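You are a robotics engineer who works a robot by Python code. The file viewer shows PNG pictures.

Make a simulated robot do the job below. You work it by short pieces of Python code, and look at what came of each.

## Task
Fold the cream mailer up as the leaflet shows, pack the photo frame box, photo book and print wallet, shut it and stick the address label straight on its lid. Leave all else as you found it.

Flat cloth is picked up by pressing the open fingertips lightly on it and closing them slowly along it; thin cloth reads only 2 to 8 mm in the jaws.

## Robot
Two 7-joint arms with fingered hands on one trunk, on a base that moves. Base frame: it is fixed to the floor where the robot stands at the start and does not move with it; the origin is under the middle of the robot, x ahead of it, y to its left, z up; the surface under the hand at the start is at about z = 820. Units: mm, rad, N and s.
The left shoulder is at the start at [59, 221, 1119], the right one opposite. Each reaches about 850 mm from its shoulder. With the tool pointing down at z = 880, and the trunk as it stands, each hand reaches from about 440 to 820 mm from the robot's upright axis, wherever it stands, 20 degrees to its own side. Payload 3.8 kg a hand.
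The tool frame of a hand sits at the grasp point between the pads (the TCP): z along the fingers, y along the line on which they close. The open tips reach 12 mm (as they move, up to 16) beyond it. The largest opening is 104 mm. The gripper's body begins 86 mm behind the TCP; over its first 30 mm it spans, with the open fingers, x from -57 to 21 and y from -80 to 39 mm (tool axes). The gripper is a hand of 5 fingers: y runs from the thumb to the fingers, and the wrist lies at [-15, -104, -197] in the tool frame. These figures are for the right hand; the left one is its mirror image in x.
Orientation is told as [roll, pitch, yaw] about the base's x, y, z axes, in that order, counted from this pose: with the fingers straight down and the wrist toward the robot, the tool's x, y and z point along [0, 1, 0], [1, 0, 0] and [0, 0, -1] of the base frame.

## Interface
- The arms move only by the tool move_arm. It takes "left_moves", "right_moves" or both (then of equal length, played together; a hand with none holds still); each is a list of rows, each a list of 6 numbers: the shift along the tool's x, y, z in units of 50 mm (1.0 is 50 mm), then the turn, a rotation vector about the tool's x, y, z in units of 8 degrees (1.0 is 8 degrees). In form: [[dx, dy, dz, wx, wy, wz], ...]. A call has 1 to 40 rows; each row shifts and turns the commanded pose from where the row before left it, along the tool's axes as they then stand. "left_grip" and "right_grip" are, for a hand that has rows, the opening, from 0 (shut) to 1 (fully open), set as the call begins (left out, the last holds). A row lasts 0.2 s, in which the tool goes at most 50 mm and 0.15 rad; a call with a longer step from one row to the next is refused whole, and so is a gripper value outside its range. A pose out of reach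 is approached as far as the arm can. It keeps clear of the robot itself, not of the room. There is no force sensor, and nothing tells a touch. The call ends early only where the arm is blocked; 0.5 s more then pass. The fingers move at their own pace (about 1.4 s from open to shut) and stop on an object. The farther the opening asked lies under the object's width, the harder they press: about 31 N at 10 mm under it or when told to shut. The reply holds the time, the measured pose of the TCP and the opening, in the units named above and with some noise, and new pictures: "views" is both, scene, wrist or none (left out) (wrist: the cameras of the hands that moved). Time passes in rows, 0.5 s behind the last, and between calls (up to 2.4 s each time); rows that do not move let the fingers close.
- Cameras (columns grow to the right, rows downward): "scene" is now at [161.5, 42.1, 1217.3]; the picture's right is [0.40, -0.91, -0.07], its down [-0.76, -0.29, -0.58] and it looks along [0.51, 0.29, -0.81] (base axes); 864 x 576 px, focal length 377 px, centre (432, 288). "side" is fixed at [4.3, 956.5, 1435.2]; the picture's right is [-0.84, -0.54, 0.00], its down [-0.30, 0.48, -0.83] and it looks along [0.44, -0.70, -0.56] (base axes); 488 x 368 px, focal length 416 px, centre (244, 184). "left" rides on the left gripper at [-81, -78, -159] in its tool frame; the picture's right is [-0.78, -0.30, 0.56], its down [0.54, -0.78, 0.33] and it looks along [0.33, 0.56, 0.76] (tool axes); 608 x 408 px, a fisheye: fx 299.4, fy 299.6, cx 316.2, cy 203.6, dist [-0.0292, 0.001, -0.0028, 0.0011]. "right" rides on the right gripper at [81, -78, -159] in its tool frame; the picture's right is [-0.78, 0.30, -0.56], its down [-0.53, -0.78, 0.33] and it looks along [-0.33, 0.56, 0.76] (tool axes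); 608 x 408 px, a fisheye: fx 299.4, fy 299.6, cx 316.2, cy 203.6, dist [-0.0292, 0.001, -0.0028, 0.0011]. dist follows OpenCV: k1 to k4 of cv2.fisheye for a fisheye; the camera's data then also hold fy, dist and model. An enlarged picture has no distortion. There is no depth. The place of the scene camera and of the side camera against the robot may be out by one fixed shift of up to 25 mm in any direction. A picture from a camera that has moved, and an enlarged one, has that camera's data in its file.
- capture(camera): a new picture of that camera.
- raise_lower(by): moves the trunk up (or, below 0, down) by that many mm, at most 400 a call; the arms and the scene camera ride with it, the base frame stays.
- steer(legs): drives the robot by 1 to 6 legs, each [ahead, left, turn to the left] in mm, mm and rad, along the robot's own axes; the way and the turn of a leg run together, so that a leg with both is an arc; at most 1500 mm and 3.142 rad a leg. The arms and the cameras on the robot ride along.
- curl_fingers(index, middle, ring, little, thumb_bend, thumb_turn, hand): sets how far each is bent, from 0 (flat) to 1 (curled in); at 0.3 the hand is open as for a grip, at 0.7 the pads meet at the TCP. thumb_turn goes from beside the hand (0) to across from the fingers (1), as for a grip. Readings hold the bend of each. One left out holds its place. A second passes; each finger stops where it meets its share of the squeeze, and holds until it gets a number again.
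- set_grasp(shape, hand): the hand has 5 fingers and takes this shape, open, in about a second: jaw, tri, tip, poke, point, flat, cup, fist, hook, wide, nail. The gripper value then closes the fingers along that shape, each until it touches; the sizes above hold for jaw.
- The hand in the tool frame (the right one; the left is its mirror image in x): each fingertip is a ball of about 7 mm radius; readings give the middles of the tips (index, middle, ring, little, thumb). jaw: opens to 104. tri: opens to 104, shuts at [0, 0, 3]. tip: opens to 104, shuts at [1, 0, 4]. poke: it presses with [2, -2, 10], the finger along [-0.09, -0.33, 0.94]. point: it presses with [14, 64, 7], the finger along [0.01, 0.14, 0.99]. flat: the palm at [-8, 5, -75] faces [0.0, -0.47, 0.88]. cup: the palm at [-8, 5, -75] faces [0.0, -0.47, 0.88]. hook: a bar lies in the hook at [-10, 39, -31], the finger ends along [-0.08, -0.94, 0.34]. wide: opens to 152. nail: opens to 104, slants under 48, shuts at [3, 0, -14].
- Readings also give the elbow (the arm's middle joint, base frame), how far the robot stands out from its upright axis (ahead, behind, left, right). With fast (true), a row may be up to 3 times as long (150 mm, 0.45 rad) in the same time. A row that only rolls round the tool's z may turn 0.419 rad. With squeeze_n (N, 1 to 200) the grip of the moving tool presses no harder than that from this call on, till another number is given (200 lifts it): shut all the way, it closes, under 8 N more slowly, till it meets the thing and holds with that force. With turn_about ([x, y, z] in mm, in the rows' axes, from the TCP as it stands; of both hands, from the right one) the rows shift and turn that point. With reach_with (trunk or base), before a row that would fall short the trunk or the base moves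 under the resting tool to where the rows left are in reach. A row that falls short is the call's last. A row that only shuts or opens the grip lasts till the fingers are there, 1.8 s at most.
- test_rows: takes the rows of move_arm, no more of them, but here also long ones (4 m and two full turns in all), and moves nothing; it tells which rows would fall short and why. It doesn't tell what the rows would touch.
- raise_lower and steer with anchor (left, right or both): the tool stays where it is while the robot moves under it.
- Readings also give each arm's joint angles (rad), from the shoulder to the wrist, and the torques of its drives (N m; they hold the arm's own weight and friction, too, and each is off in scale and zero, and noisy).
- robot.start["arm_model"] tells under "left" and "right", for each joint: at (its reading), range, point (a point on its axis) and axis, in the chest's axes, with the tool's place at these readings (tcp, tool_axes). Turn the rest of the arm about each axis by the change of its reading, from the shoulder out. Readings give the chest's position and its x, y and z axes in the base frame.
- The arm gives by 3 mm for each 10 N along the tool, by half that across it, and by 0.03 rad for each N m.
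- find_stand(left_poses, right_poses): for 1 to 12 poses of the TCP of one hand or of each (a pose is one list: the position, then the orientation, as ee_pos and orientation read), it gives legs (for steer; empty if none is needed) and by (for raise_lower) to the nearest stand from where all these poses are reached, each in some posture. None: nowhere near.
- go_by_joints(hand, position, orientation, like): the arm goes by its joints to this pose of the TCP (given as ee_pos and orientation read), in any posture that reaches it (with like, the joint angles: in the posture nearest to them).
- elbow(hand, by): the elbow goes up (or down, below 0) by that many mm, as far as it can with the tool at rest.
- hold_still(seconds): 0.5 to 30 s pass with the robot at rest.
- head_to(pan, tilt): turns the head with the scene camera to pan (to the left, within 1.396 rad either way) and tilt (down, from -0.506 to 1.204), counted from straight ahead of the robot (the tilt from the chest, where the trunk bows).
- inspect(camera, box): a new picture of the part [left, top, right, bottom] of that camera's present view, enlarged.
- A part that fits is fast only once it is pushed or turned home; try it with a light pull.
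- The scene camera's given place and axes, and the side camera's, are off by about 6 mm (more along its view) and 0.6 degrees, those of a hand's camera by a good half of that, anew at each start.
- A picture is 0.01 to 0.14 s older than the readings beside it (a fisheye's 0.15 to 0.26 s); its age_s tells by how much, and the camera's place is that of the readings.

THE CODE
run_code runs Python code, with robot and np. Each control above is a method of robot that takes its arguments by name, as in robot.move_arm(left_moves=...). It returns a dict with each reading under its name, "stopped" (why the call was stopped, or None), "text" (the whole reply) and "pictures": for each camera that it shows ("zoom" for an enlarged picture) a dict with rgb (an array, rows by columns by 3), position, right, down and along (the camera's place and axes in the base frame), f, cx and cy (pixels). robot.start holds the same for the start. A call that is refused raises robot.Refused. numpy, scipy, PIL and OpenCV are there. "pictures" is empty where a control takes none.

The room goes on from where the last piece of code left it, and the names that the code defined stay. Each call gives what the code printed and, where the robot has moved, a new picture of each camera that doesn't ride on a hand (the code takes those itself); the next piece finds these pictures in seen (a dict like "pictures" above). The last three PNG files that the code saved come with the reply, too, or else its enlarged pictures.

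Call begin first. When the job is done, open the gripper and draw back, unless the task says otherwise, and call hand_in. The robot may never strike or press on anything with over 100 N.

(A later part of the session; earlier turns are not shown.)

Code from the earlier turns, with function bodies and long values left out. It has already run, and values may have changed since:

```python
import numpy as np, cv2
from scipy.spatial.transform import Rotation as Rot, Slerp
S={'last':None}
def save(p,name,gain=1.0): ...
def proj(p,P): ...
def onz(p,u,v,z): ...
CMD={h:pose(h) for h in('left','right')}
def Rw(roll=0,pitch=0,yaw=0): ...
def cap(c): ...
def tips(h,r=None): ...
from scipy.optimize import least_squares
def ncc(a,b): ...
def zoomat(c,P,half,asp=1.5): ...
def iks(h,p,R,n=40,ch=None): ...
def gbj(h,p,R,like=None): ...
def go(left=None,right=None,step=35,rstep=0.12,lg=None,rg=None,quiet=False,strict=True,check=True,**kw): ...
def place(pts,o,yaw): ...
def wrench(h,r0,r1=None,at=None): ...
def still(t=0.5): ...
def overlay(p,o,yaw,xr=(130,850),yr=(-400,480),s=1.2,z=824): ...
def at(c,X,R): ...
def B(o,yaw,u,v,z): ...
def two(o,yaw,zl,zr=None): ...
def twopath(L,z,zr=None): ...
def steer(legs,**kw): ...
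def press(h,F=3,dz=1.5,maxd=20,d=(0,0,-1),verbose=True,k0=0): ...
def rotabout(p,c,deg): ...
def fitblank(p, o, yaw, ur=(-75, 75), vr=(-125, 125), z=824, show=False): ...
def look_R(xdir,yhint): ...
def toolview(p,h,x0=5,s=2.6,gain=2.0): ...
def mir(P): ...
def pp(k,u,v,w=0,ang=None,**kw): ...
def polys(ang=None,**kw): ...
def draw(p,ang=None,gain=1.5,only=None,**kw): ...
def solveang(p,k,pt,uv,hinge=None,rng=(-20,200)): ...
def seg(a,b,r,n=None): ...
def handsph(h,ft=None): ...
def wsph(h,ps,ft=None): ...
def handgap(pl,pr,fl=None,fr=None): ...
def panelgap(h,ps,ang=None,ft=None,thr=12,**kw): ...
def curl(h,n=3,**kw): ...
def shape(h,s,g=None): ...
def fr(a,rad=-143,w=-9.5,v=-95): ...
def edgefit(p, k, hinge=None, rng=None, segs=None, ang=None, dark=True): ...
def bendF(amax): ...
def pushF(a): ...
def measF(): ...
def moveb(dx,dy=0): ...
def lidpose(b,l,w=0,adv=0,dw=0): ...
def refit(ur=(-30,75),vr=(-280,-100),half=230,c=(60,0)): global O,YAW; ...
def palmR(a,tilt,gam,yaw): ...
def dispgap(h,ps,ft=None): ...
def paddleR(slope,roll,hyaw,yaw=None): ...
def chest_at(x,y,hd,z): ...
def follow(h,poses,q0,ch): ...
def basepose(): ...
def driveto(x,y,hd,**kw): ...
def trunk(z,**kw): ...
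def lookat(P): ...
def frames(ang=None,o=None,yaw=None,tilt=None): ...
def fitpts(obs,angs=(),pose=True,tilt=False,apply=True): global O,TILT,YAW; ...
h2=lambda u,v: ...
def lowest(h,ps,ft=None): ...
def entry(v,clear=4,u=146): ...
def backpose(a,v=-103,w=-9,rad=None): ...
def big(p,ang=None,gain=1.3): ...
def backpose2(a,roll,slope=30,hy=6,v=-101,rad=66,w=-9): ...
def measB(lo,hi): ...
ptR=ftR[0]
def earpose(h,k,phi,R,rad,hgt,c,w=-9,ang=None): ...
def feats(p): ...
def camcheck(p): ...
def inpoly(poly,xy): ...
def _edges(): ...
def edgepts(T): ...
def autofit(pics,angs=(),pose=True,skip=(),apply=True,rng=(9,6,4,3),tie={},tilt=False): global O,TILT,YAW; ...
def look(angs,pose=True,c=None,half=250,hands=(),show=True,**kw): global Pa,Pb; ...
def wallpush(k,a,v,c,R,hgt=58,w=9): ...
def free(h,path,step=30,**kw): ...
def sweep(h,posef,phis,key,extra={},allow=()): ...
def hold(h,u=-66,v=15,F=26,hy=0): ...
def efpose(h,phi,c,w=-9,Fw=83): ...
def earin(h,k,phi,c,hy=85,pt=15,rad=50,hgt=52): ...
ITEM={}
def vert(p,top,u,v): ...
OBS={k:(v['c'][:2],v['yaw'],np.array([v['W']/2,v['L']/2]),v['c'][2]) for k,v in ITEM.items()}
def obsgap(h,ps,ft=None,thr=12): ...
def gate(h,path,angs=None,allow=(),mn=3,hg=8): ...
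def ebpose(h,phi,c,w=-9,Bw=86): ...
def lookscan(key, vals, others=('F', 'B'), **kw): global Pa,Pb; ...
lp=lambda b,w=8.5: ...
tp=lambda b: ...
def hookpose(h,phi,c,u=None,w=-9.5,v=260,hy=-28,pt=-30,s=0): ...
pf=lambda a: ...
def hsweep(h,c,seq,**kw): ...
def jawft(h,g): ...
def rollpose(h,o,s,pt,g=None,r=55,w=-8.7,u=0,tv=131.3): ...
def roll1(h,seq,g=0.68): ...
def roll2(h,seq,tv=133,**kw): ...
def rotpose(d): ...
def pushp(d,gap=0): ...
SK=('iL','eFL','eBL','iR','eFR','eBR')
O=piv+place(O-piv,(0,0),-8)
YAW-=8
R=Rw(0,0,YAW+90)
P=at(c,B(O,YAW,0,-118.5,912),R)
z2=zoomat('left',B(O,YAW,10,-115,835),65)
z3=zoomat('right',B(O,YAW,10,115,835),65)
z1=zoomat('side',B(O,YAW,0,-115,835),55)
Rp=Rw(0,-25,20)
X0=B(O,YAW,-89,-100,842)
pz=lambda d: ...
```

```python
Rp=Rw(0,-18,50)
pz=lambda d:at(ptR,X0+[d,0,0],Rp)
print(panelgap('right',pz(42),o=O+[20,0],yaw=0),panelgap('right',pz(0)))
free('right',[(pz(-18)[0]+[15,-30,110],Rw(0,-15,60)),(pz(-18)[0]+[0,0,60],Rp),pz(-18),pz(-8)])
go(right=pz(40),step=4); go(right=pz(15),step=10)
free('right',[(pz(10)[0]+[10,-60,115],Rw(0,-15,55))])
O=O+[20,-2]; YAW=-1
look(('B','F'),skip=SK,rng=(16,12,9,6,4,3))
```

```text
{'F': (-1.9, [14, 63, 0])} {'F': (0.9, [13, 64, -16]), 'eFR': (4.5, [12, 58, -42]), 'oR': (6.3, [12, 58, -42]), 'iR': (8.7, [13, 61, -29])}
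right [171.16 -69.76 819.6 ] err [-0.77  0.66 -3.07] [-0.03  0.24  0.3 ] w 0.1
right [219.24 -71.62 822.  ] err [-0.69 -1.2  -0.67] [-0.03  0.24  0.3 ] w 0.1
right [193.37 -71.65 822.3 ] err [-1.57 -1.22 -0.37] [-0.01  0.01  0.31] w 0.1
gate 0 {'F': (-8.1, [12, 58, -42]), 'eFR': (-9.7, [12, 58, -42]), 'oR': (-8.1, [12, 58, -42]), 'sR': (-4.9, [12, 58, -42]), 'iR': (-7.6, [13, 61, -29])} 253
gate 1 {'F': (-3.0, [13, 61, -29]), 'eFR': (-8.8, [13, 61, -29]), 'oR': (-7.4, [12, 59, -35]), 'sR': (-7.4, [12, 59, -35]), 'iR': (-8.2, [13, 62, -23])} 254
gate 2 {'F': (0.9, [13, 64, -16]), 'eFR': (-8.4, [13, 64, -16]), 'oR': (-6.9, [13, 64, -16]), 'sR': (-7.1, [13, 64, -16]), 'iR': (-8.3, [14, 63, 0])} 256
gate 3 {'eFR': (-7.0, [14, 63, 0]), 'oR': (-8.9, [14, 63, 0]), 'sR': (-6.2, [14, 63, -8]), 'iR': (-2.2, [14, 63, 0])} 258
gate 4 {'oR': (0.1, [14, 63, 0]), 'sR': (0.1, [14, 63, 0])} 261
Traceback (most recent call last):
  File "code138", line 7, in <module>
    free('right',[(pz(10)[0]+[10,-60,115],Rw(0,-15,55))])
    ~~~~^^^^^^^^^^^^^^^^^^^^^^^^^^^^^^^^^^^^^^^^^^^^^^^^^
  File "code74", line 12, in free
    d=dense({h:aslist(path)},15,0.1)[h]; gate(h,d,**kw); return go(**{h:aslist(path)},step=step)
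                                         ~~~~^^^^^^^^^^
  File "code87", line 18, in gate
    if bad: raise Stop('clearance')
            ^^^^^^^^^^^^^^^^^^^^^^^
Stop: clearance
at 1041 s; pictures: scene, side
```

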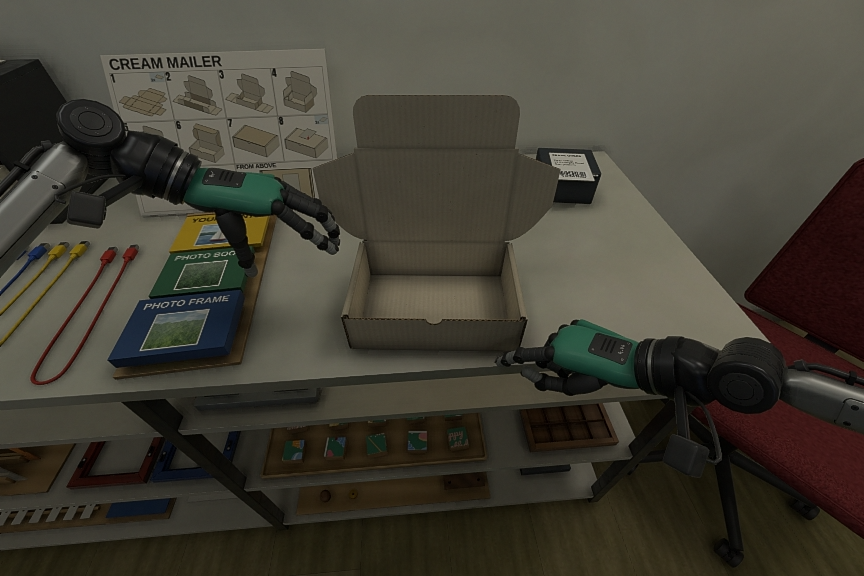

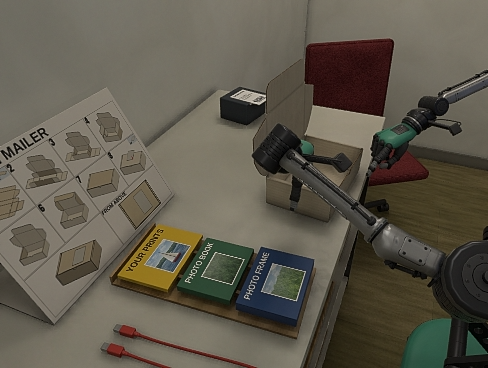

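```python
O=O+[20,-2]; YAW=-1
look(('B','F'),skip=SK,rng=(16,12,9,6,4,3))
free('right',[(pz(10)[0]+[10,-60,115],Rw(0,-15,55))])
free('left',[(np.array([270,300,960.]),Rw(0,0,-20))])
shape('left','wide',1.0)
WT={1.0:np.array(S['last']['left_fingertips'])}
for g in(0.85,0.78,0.7,0.62):
    go(left=[CMD['left']]*3,lg=g,quiet=True); r=still(0.6); WT[g]=np.array(r['left_fingertips']); print(g,r['left_width'],r['left_fingertips'])
```

```text
O [343.91  63.1 ] yaw -5.7 {'B': 87.1, 'F': 87.0}  n 223 med 0.24
right [ 200.38 -131.29  936.9 ] err [ 0.44 -0.87 -0.77] [ 0.32  0.04 -0.05] w 0.1
left [270.76 300.02 959.4 ] err [ 0.76  0.02 -0.6 ] [-0.09  0.09  0.18] w 102.5
left wide [0.14, 0.16, 0.13, 0.0, 0.0, 1.0] [[-5.7, 82.3, -13.8], [10.6, 83.4, -11.9], [27.9, 82.7, -17.6], [46.1, 77.9, -38.2], [-0.3, -83.8, -14.9]]
0.85 129.0 [[-5.6, 71.2, -4.8], [11.3, 71.7, -4.4], [27.5, 72.7, -8.2], [42.5, 69.0, -27.8], [0.1, -71.2, -5.4]]
0.78 118.2 [[-5.9, 65.8, -2.4], [11.1, 65.7, -0.4], [28.7, 66.6, -4.2], [43.0, 63.5, -24.8], [0.6, -65.8, -1.8]]
0.7 105.5 [[-5.6, 60.1, 3.1], [11.8, 61.2, 3.0], [27.7, 61.6, -0.6], [42.7, 59.3, -19.5], [-0.1, -61.2, 0.4]]
0.62 96.6 [[-5.7, 53.3, 4.9], [10.2, 52.9, 3.4], [27.4, 54.4, -0.3], [42.6, 51.3, -17.7], [0.8, -54.9, 3.1]]
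at 1056 s; pictures: scene, side, a.png, b.png
```

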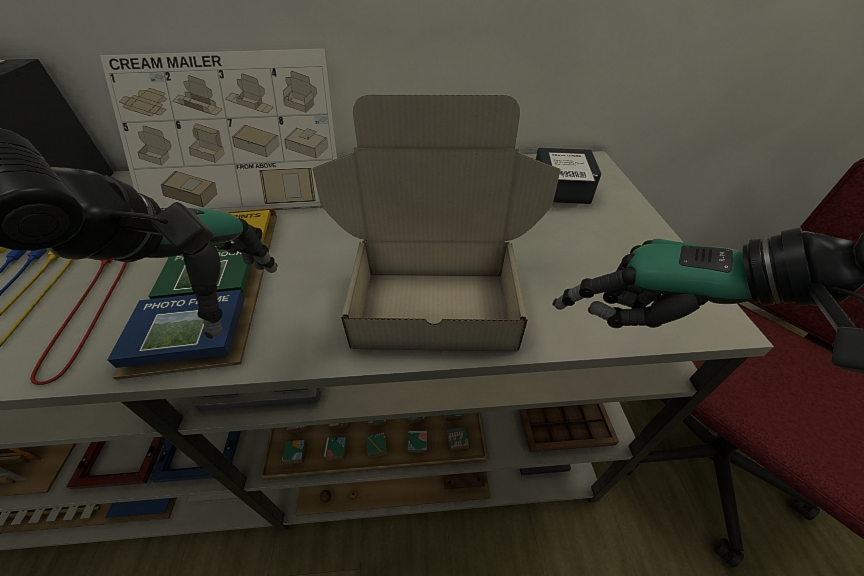

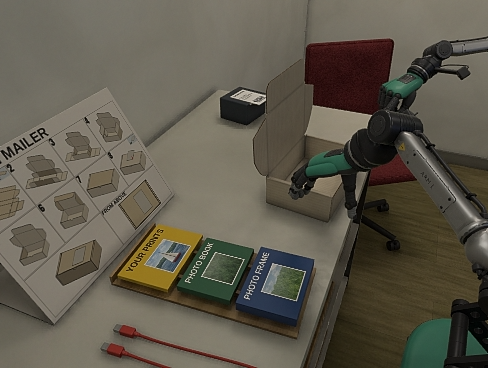

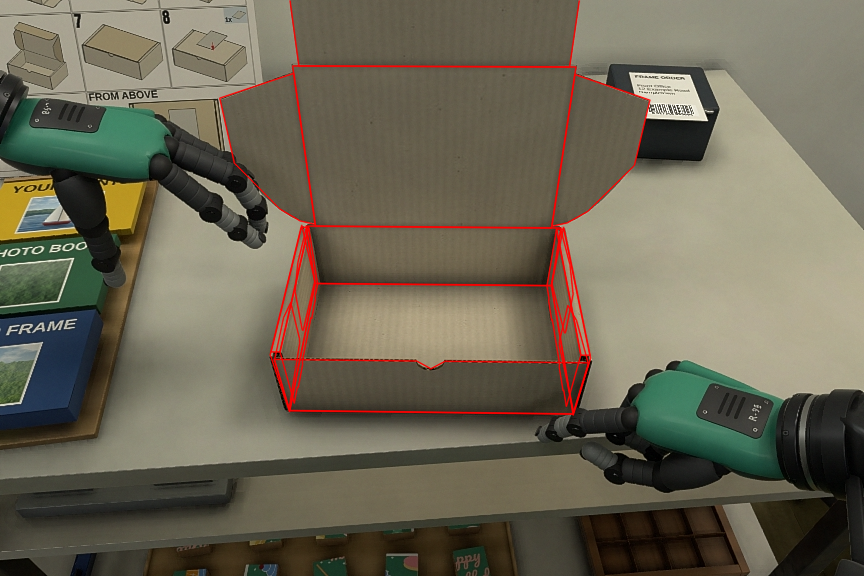

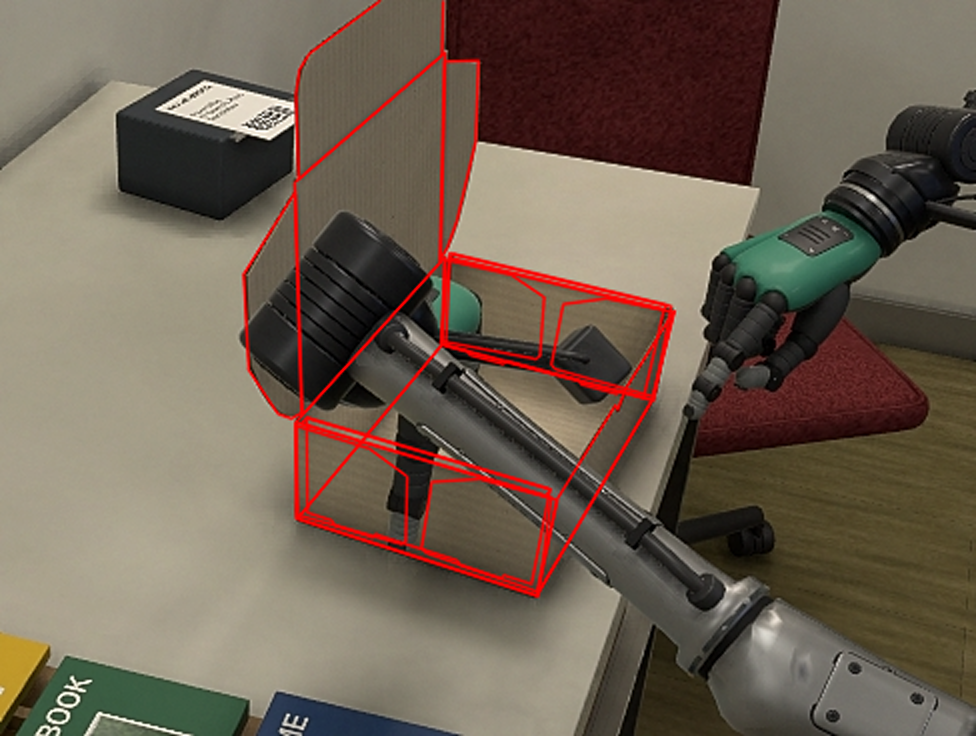

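```python
r=still()
print([ (k,v) for k,v in r.items() if 'stand' in k or 'out' in k or 'ahead' in k])
print(ITEM)
def itemcorners(k,z=None):
    o,y,hf,top=OBS[k]; return np.c_[place(np.array([[-1,-1],[-1,1],[1,1],[1,-1]])*hf,o,y),[top if z is None else z]*4]
def drawitems(p,gain=1.4,keys=('frame','book','prints')):
    im=np.clip(p['rgb'].astype(float)*gain,0,255).astype(np.uint8).copy()
    for k in keys: cv2.polylines(im,[((proj(p,itemcorners(k))-0.5)*8).astype(np.int32)],True,(255,0,0),1,cv2.LINE_AA,3)
    return im
z=zoomat('side',[440,445,850],150); save(cv2.resize(drawitems(z),None,fx=2,fy=2,interpolation=cv2.INTER_CUBIC),'a.png')
free('left',[(np.array([330,250,985.]),Rw(0,0,-20))]) if False else None
z=zoomat('side',[380,510,845],45); save(cv2.resize(z['rgb'],None,fx=2,fy=2,interpolation=cv2.INTER_CUBIC),'b.png',1.5)
z=cap('left'); save(drawitems(z),'c.png')
```

```text
[('stands out', [553.0, 383.0, 566.0, 578.0])]
{'frame': {'c': array([317.61, 437.13, 861.11]), 'L': np.float64(148.90897964602155), 'W': np.float64(108.56327136061452), 'yaw': np.float64(3.7753531918342613), 't': 17.5}, 'book': {'c': array([436.19, 444.92, 855.97]), 'L': np.float64(139.38976113928084), 'W': np.float64(102.27438285084003), 'yaw': np.float64(4.143992201130959), 't': 13}, 'prints': {'c': array([555.66, 452.17, 850.21]), 'L': np.float64(159.19837736686466), 'W': np.float64(106.07190328143061), 'yaw': np.float64(3.905040100481816), 't': 7}}
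at 1057 s; pictures: scene, side, a.png, b.png, c.png
```

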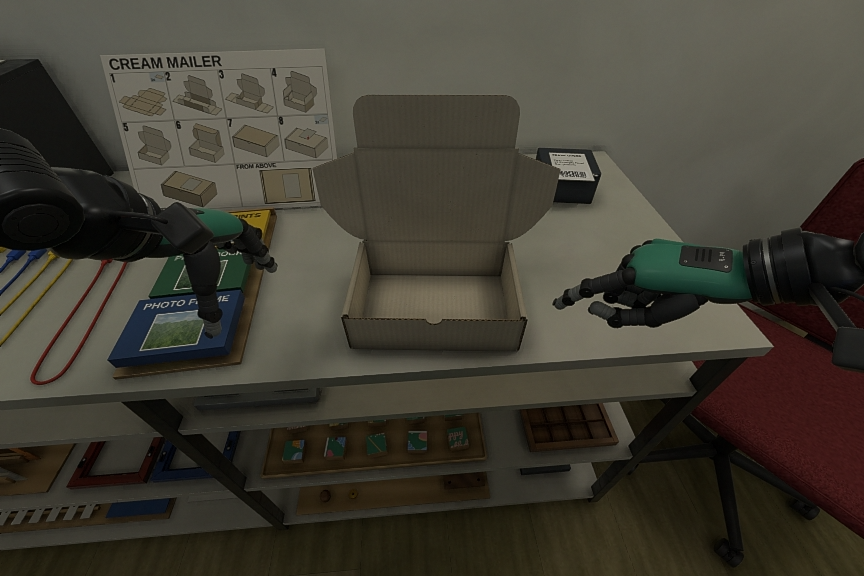

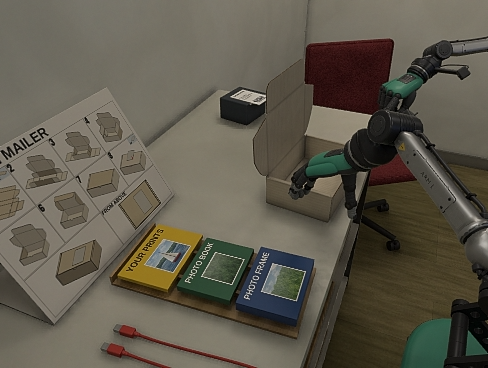

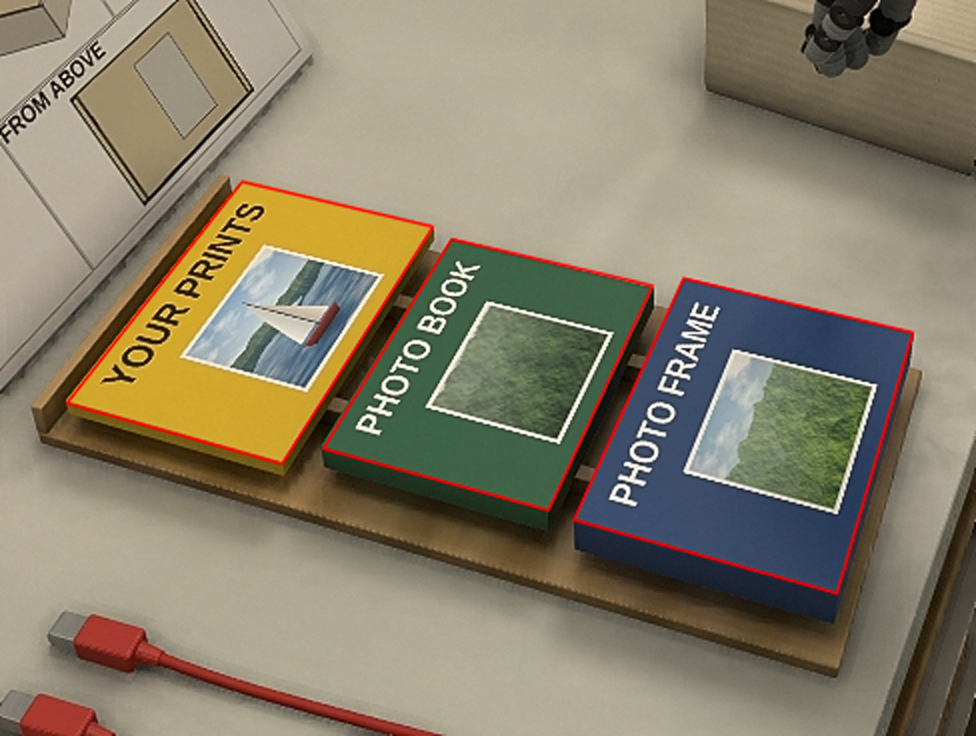

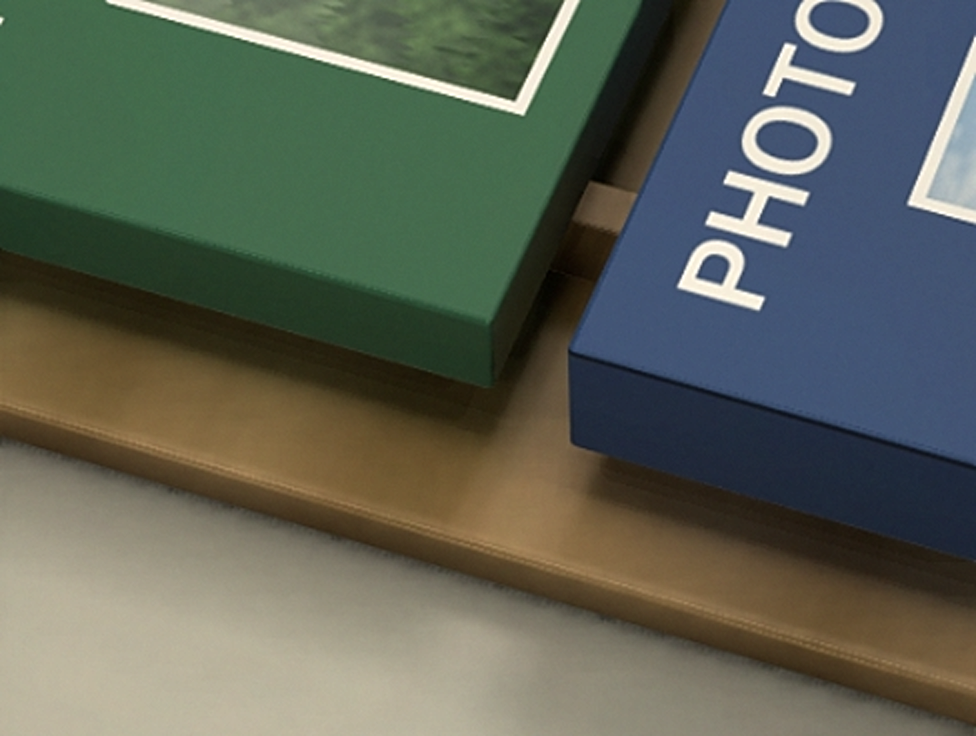

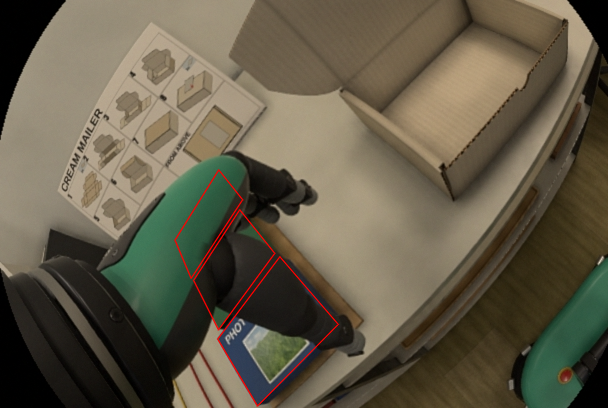

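```python
z=zoomat('side',[615,520,840],40); save(cv2.resize(z['rgb'],None,fx=2,fy=2,interpolation=cv2.INTER_CUBIC),'a.png',1.5); Zlip=z
def widft(g):
    ks=sorted(WT); A=np.array([WT[k] for k in ks]); return np.array([[np.interp(g,ks,A[:,i,j]) for j in range(3)] for i in range(5)])
def gpose(k,dz=0,du=0):
    it=ITEM[k]; R=Rw(0,0,it['yaw']); c=it['c'].copy(); c[2]+=-it['t']/2+dz; c[:2]+=place((du,0),(0,0),it['yaw'])
    return at([4,0,1.5],c,R)
Rb=Rw(0,0,YAW)
box=[(B(O,YAW,-25,150,945),Rb),(B(O,YAW,-1,-4,945),Rb),(B(O,YAW,-1,-4,835),Rb)]
r=S['last']
for x in(-190,-150,-110):
  for y in(120,180,240):
    for hd in(-15,0):
      for zz in(1125,1165):
        ch=chest_at(x,y,hd,zz); out=[]
        for k in('frame','book','prints'):
            P=gpose(k); a=follow('left',[(P[0]+[0,0,90],P[1]),P,(P[0]+[0,0,90],P[1])]+box,r['left_joint angles'],ch)
            out.append(round(min(q[1] for q in a),2) if all(q[0] for q in a) else None)
        print(x,y,hd,zz,out)
```

```text
-190 120 -15 1125 [None, np.float64(0.13), np.float64(0.14)]
-190 120 -15 1165 [np.float64(0.22), np.float64(0.23), np.float64(0.24)]
-190 120 0 1125 [np.float64(0.26), np.float64(0.26), np.float64(0.26)]
-190 120 0 1165 [np.float64(0.35), np.float64(0.35), np.float64(0.35)]
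-190 180 -15 1125 [None, np.float64(0.14), np.float64(0.15)]
-190 180 -15 1165 [np.float64(0.21), np.float64(0.23), np.float64(0.24)]
-190 180 0 1125 [np.float64(0.27), np.float64(0.26), np.float64(0.25)]
-190 180 0 1165 [np.float64(0.37), np.float64(0.36), np.float64(0.36)]
-190 240 -15 1125 [np.float64(0.14), np.float64(0.16), np.float64(0.15)]
-190 240 -15 1165 [np.float64(0.18), np.float64(0.26), np.float64(0.25)]
-190 240 0 1125 [np.float64(0.21), np.float64(0.21), np.float64(0.2)]
-190 240 0 1165 [np.float64(0.21), np.float64(0.21), np.float64(0.2)]
-150 120 -15 1125 [None, np.float64(0.05), np.float64(0.05)]
-150 120 -15 1165 [np.float64(0.13), np.float64(0.14), np.float64(0.15)]
-150 120 0 1125 [np.float64(0.16), np.float64(0.18), np.float64(0.18)]
-150 120 0 1165 [np.float64(0.25), np.float64(0.27), np.float64(0.26)]
-150 180 -15 1125 [None, np.float64(0.06), np.float64(0.06)]
-150 180 -15 1165 [np.float64(0.06), np.float64(0.14), np.float64(0.15)]
-150 180 0 1125 [np.float64(0.2), np.float64(0.19), np.float64(0.18)]
-150 180 0 1165 [np.float64(0.25), np.float64(0.28), np.float64(0.27)]
-150 240 -15 1125 [None, np.float64(0.08), np.float64(0.08)]
-150 240 -15 1165 [np.float64(0.04), np.float64(0.18), np.float64(0.18)]
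-150 240 0 1125 [np.float64(0.17), np.float64(0.16), np.float64(0.15)]
-150 240 0 1165 [np.float64(0.24), np.float64(0.24), np.float64(0.23)]
-110 120 -15 1125 [None, None, None]
-110 120 -15 1165 [None, None, None]
-110 120 0 1125 [np.float64(0.08), np.float64(0.1), np.float64(0.09)]
-110 120 0 1165 [np.float64(0.16), np.float64(0.19), np.float64(0.18)]
-110 180 -15 1125 [None, np.float64(0.02), np.float64(0.02)]
-110 180 -15 1165 [None, np.float64(0.05), np.float64(0.06)]
-110 180 0 1125 [np.float64(0.06), np.float64(0.11), np.float64(0.1)]
-110 180 0 1165 [np.float64(0.11), np.float64(0.19), np.float64(0.19)]
-110 240 -15 1125 [None, np.float64(0.02), np.float64(0.02)]
-110 240 -15 1165 [None, np.float64(0.09), np.float64(0.1)]
-110 240 0 1125 [np.float64(0.05), np.float64(0.08), np.float64(0.07)]
-110 240 0 1165 [np.float64(0.1), np.float64(0.18), np.float64(0.17)]
at 1057 s; pictures: a.png
```

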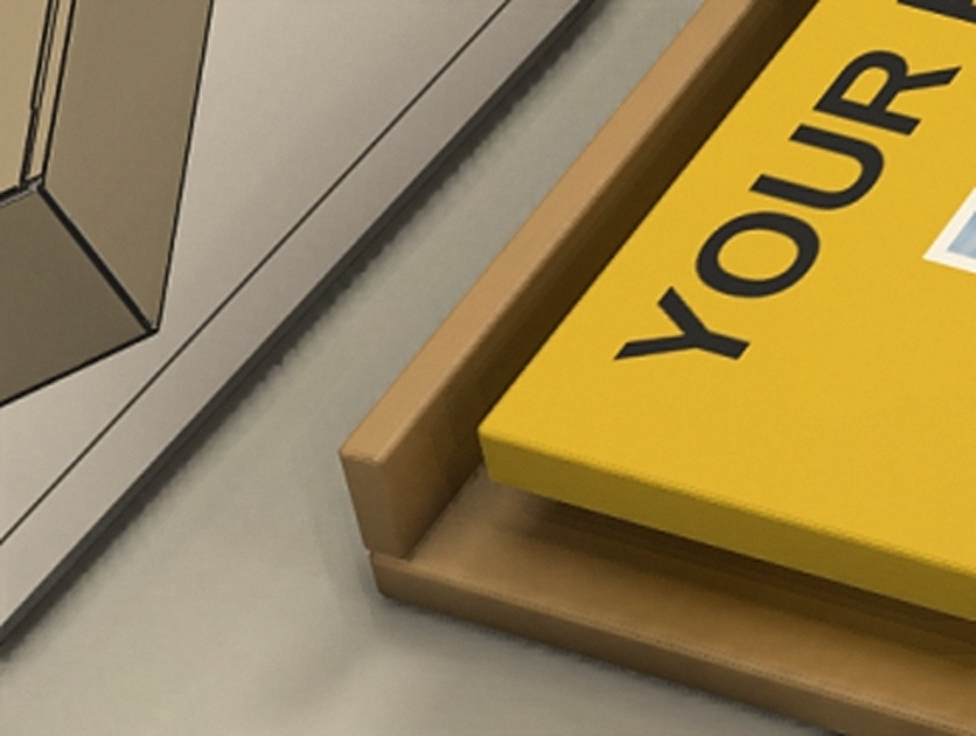

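```python
a=onz(Zlip,204,279,829); print('lip foot',a, place(a[:2]-ITEM['prints']['c'][:2],(0,0),-3.9))
zs=np.arange(829,870,0.5); e=[np.linalg.norm(proj(Zlip,[a[0],a[1],q])-[191,231]) for q in zs]; print('lip top',zs[np.argmin(e)],min(e))
free('right',[(np.array([190,-290,950.]),Rw(0,-10,45))])
driveto(-190,150,0)
lookat([380,300,850])
go(left=[CMD['left']]*4,lg=0.82,quiet=True); r=still(0.6); ft=np.array(r['left_fingertips']); print(ft)
it=ITEM['frame']; Rg=Rw(0,0,it['yaw'])
cf=np.array([4,(ft[0,1]+ft[1,1])/2,(ft[0,2]+ft[1,2])/2])
def ipt(k,u,v,z): it=ITEM[k]; return np.append(place((u,v),it['c'][:2],it['yaw']),z)
P=at(cf,ipt('frame',54.3+7.8,0,875),Rg)
free('left',[(P[0]+[0,0,60],Rg),P],step=20)
print(place(tips('left')[:,:2]-it['c'][:2],(0,0),-it['yaw']),tips('left')[:,2])
z=zoomat('side',ipt('frame',20,0,860),70); save(cv2.resize(drawitems(z),None,fx=2,fy=2,interpolation=cv2.INTER_CUBIC),'a.png')
z=zoomat('left',ipt('frame',30,0,860),70); save(drawitems(z),'b.png')
```

```text
lip foot [615.28 538.6  829.  ] [65.36 82.17]
lip top 845.0 0.6349786126525915
right [ 190.03 -290.84  950.3 ] err [ 0.03 -0.84  0.3 ] [ 0.18 -0.18  0.21] w 0.1
base [-188.67  151.  ] -0.2864788975654119 None
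[[ -5.3  69.1  -3.5]
 [ 10.9  69.   -1.9]
 [ 28.6  70.8  -5.6]
 [ 41.8  64.3 -24. ]
 [ -0.5 -70.   -4.1]]
left [309.86 432.61 873.2 ] err [-1.08 -0.07  0.9 ] [0.11 0.01 0.01] w 124.2
[[ 61.07  -9.3 ]
 [ 60.97   6.9 ]
 [ 61.36  22.9 ]
 [ 56.26  37.76]
 [-78.03  -4.51]] [876.69 875.12 879.55 897.28 877.3 ]
at 1066 s; pictures: scene, side, a.png, b.png
```

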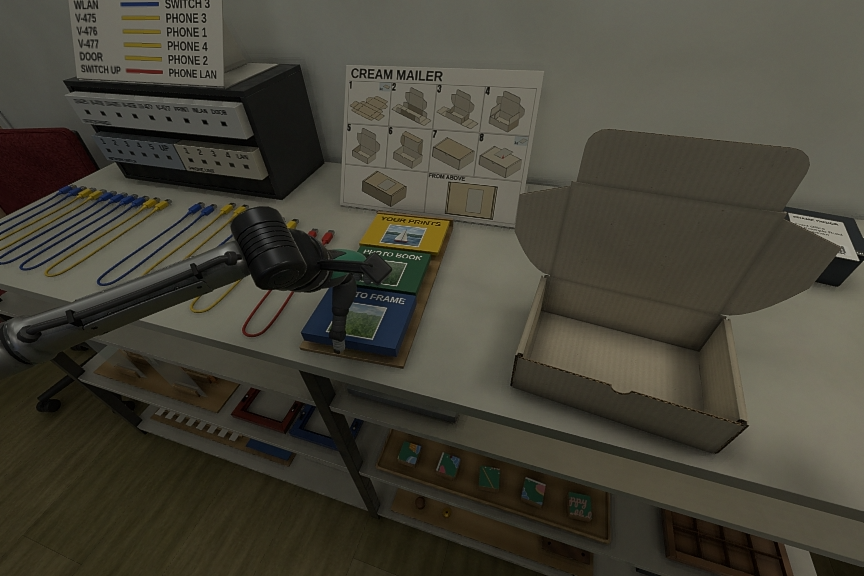

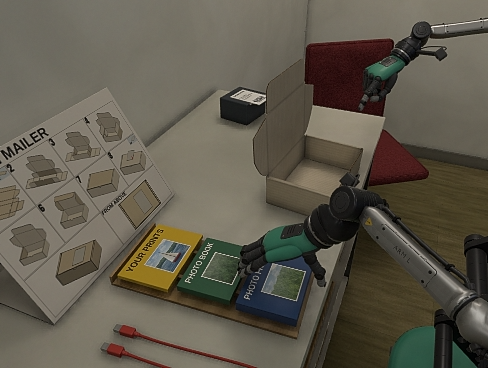

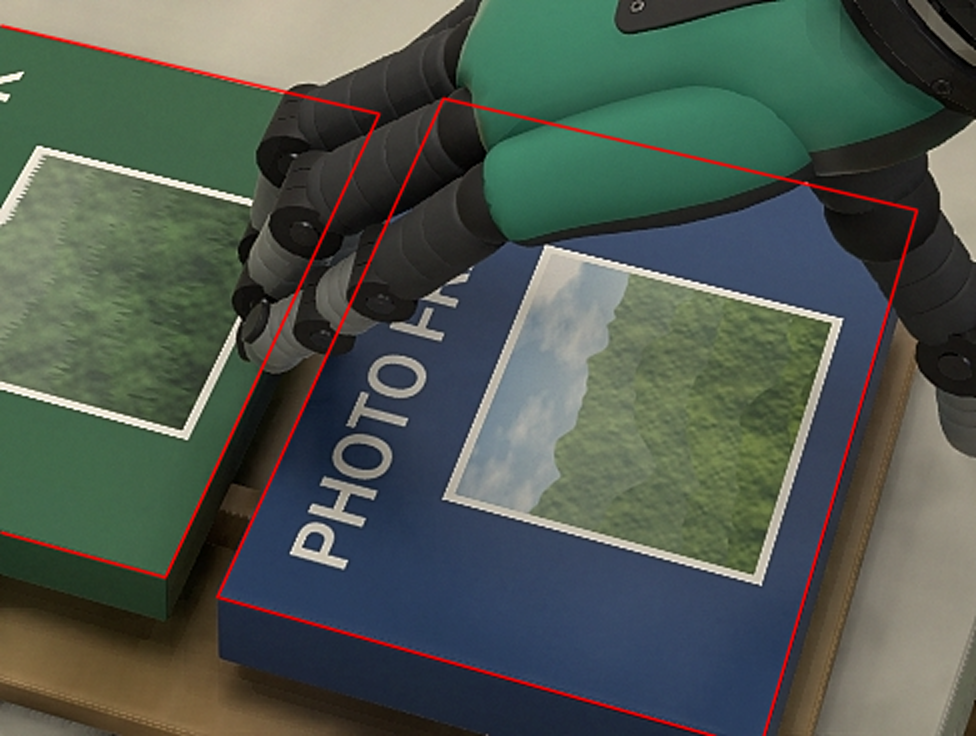

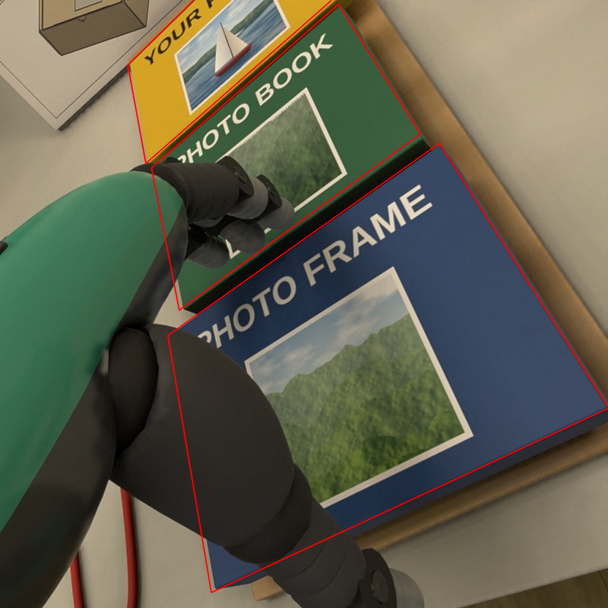

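```python
def rel(k): it=ITEM[k]; t=tips('left'); return np.c_[place(t[:,:2]-it['c'][:2],(0,0),-it['yaw']),t[:,2]].round(1)
r0=still()
go(left=at(cf,ipt('frame',54.3+7.8,0,858),Rg),step=4); print(wrench('left',r0),rel('frame')[[0,1,2,4]])
go(left=at(cf,ipt('frame',54.3-1,0,857),Rg),step=3); print(wrench('left',r0),rel('frame')[[0,1,2,4]])
go(left=at(cf,ipt('frame',54.3+2,0,852.5),Rg),step=3); print(wrench('left',r0),rel('frame')[[0,1,2,4]])
z=zoomat('side',ipt('frame',20,0,860),70); save(cv2.resize(drawitems(z),None,fx=2,fy=2,interpolation=cv2.INTER_CUBIC),'a.png')
z=zoomat('left',ipt('frame',30,0,860),70); save(drawitems(z),'b.png')
```

```text
left [312.57 432.45 854.9 ] err [ 1.63 -0.23 -0.4 ] [ 0.23 -0.04  0.01] w 124.3
[0.05 0.44 1.06] [[ 63.7 -10.3 859.7]
 [ 64.6   6.4 856.9]
 [ 64.1  22.5 861.4]
 [-75.3  -4.9 858.9]]
left [302.21 431.19 854.9 ] err [ 0.05 -0.92  0.6 ] [ 0.12 -0.05  0.01] w 124.3
[ 1.29 -0.18 -0.15] [[ 52.2 -11.3 858.1]
 [ 52.4   6.6 857.2]
 [ 53.6  22.  861.3]
 [-85.8  -5.4 858.9]]
left [304.68 432.59 849.6 ] err [-0.47  0.29 -0.2 ] [0.23 0.02 0.01] w 123.9
[-0.26  0.74  0.49] [[ 56.   -9.7 852.4]
 [ 55.    7.8 851.8]
 [ 56.2  23.2 856. ]
 [-83.2  -4.2 853.7]]
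at 1070 s; pictures: scene, side, a.png, b.png
```

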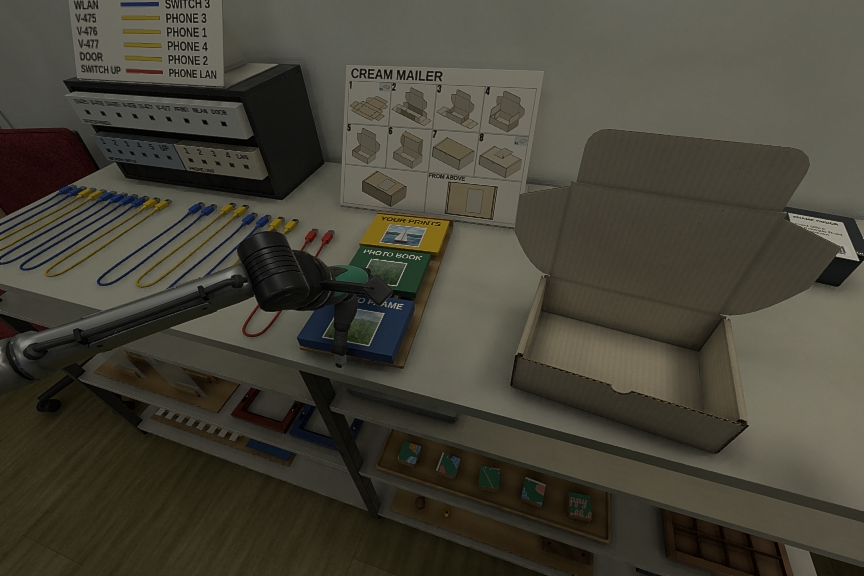

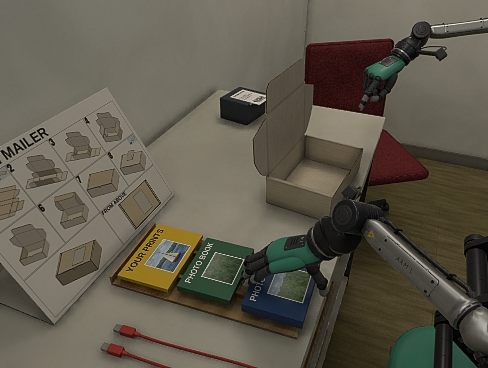

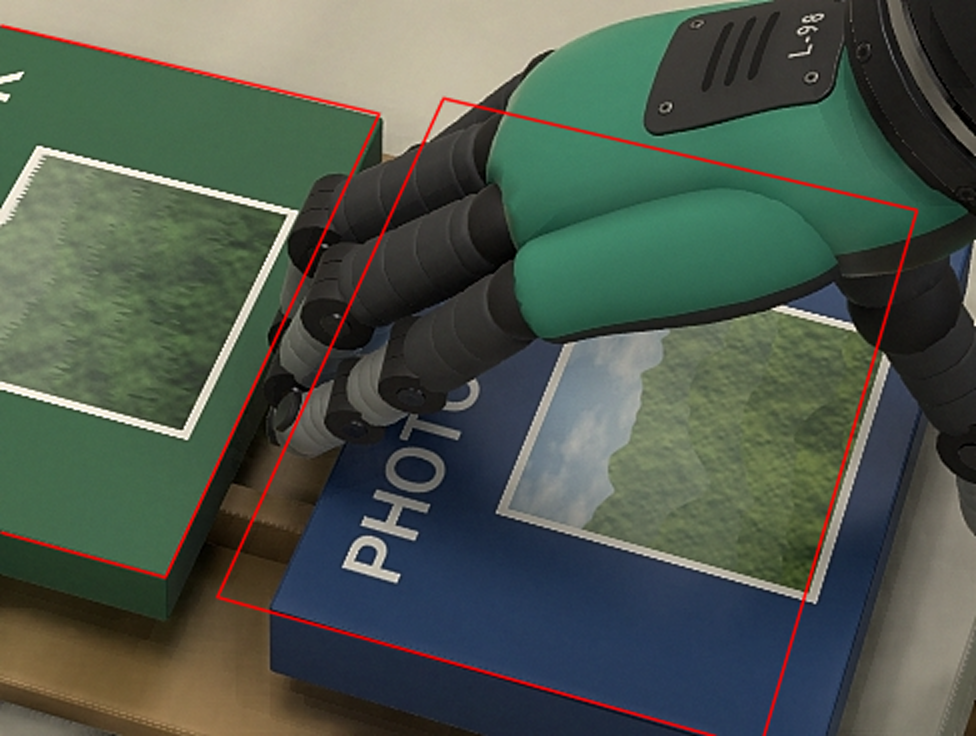

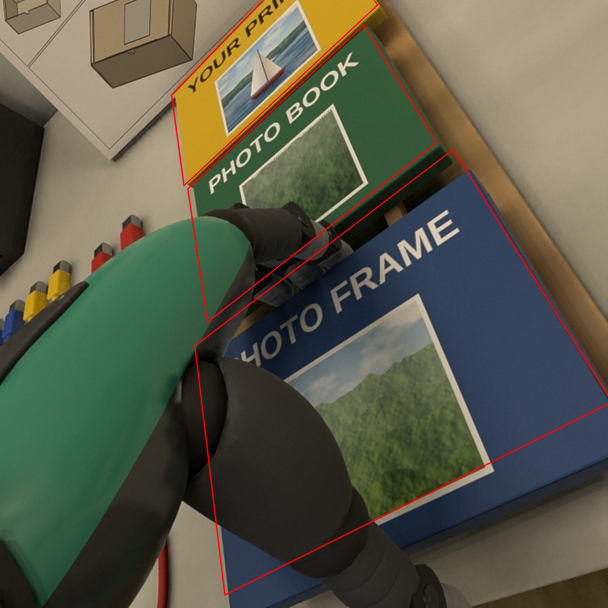

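```python
ITEM['frame']['c'][:2]+=place((-11.5,0),(0,0),it['yaw']); o=OBS['frame']; OBS['frame']=(ITEM['frame']['c'][:2].copy(),)+o[1:]
P=gpose('frame',dz=-0.5); go(left=P,step=3)
go(left=[P]*6,lg=0.55,squeeze_n=22); r=still(1.0); print(r['left_width'],rel('frame'))
r0=still(); go(left=(P[0]+[0,0,15],P[1]),step=4); print(wrench('left',r0),S['last']['left_fingertips'])
z=zoomat('side',ipt('frame',0,0,870),70); save(cv2.resize(drawitems(z),None,fx=2,fy=2,interpolation=cv2.INTER_CUBIC),'a.png')
z=zoomat('scene',ipt('frame',0,0,870),90); save(drawitems(z),'b.png')
```

```text
left [306.34 432.81 853.7 ] err [-0.06  0.43  0.34] [ 0.23 -0.04  0.01] w 123.9
left [305.35 432.37 856.  ] err [-1.05 -0.01  2.64] [ 0.03 -0.4  -0.05] w 100.2
100.2 [[ 60.   -9.9 854.3]
 [ 58.3   7.7 853.4]
 [ 57.7  23.4 855.9]
 [ 53.4  39.5 875. ]
 [-61.9  -3.9 854.3]]
left [304.43 432.94 869.  ] err [-1.96  0.55  0.64] [ 0.18 -0.05 -0.05] w 104.3
[-0.78  0.85 -3.87] [[-6.0, 59.3, 1.3], [11.7, 59.3, 3.0], [28.1, 60.5, -0.1], [43.5, 54.5, -18.6], [1.2, -60.9, 0.4]]
at 1075 s; pictures: scene, side, a.png, b.png
```

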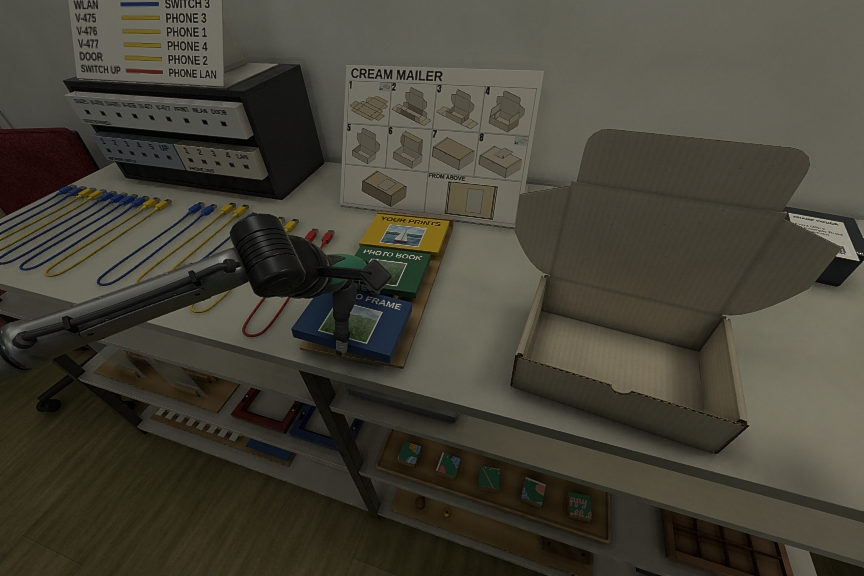

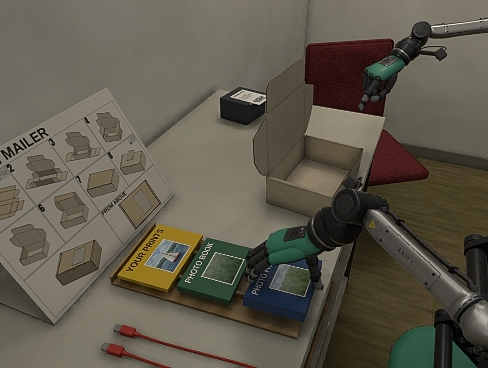

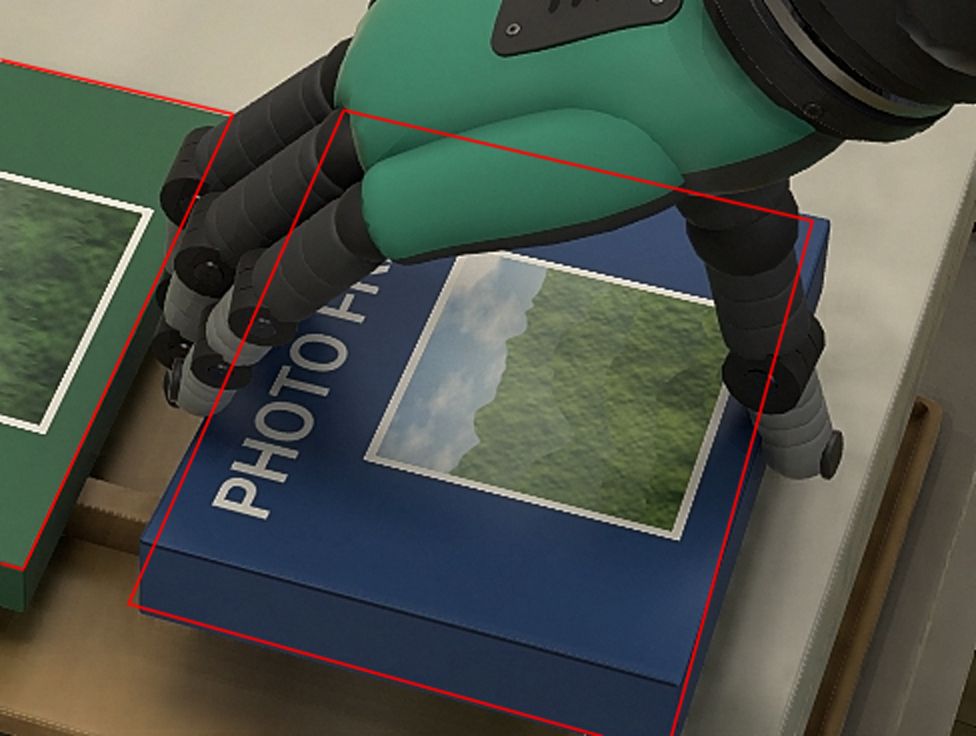

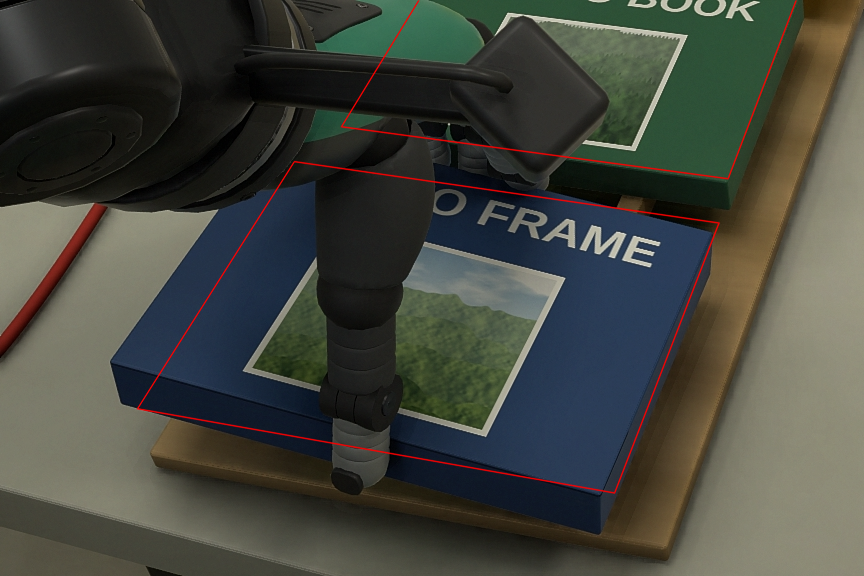

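```python
Za=zoomat('side',ipt('frame',0,0,870),70); Zb=zoomat('scene',ipt('frame',0,0,870),90)
def fititem(k,obs):
    it=ITEM[k]
    def pts(x,su,sv): return it['c']+x[:3]+Rot.from_euler('xyz',[x[3],x[4],it['yaw']+x[5]],degrees=True).apply([su*it['W']/2,sv*it['L']/2,0])
    s=least_squares(lambda x:np.concatenate([proj(p,pts(x,su,sv))-uv for p,su,sv,uv in obs]),np.zeros(6)); print(s.x.round(1),np.abs(s.fun).max().round(1)); return s.x
x=fititem('frame',[(Zb,-1,1,(111,362)),(Zb,-1,-1,(603,494)),(Zb,1,-1,(712,236)),(Za,1,1,(70.5,270)),(Za,-1,1,(339,342.5)),(Za,-1,-1,(414.5,109))])
r=still(2); Za2=zoomat('side',ipt('frame',0,0,870),70); print(np.abs(Za2['rgb'].astype(int)-Za['rgb']).mean())
```

```text
[-2.7  0.5 10.7  7.4  2.6 -0.7] 2.5
3.9646534954858637
at 1077 s; pictures: scene, side, 1685_zoom.png, 1687_zoom.png, 1690_zoom.png
```

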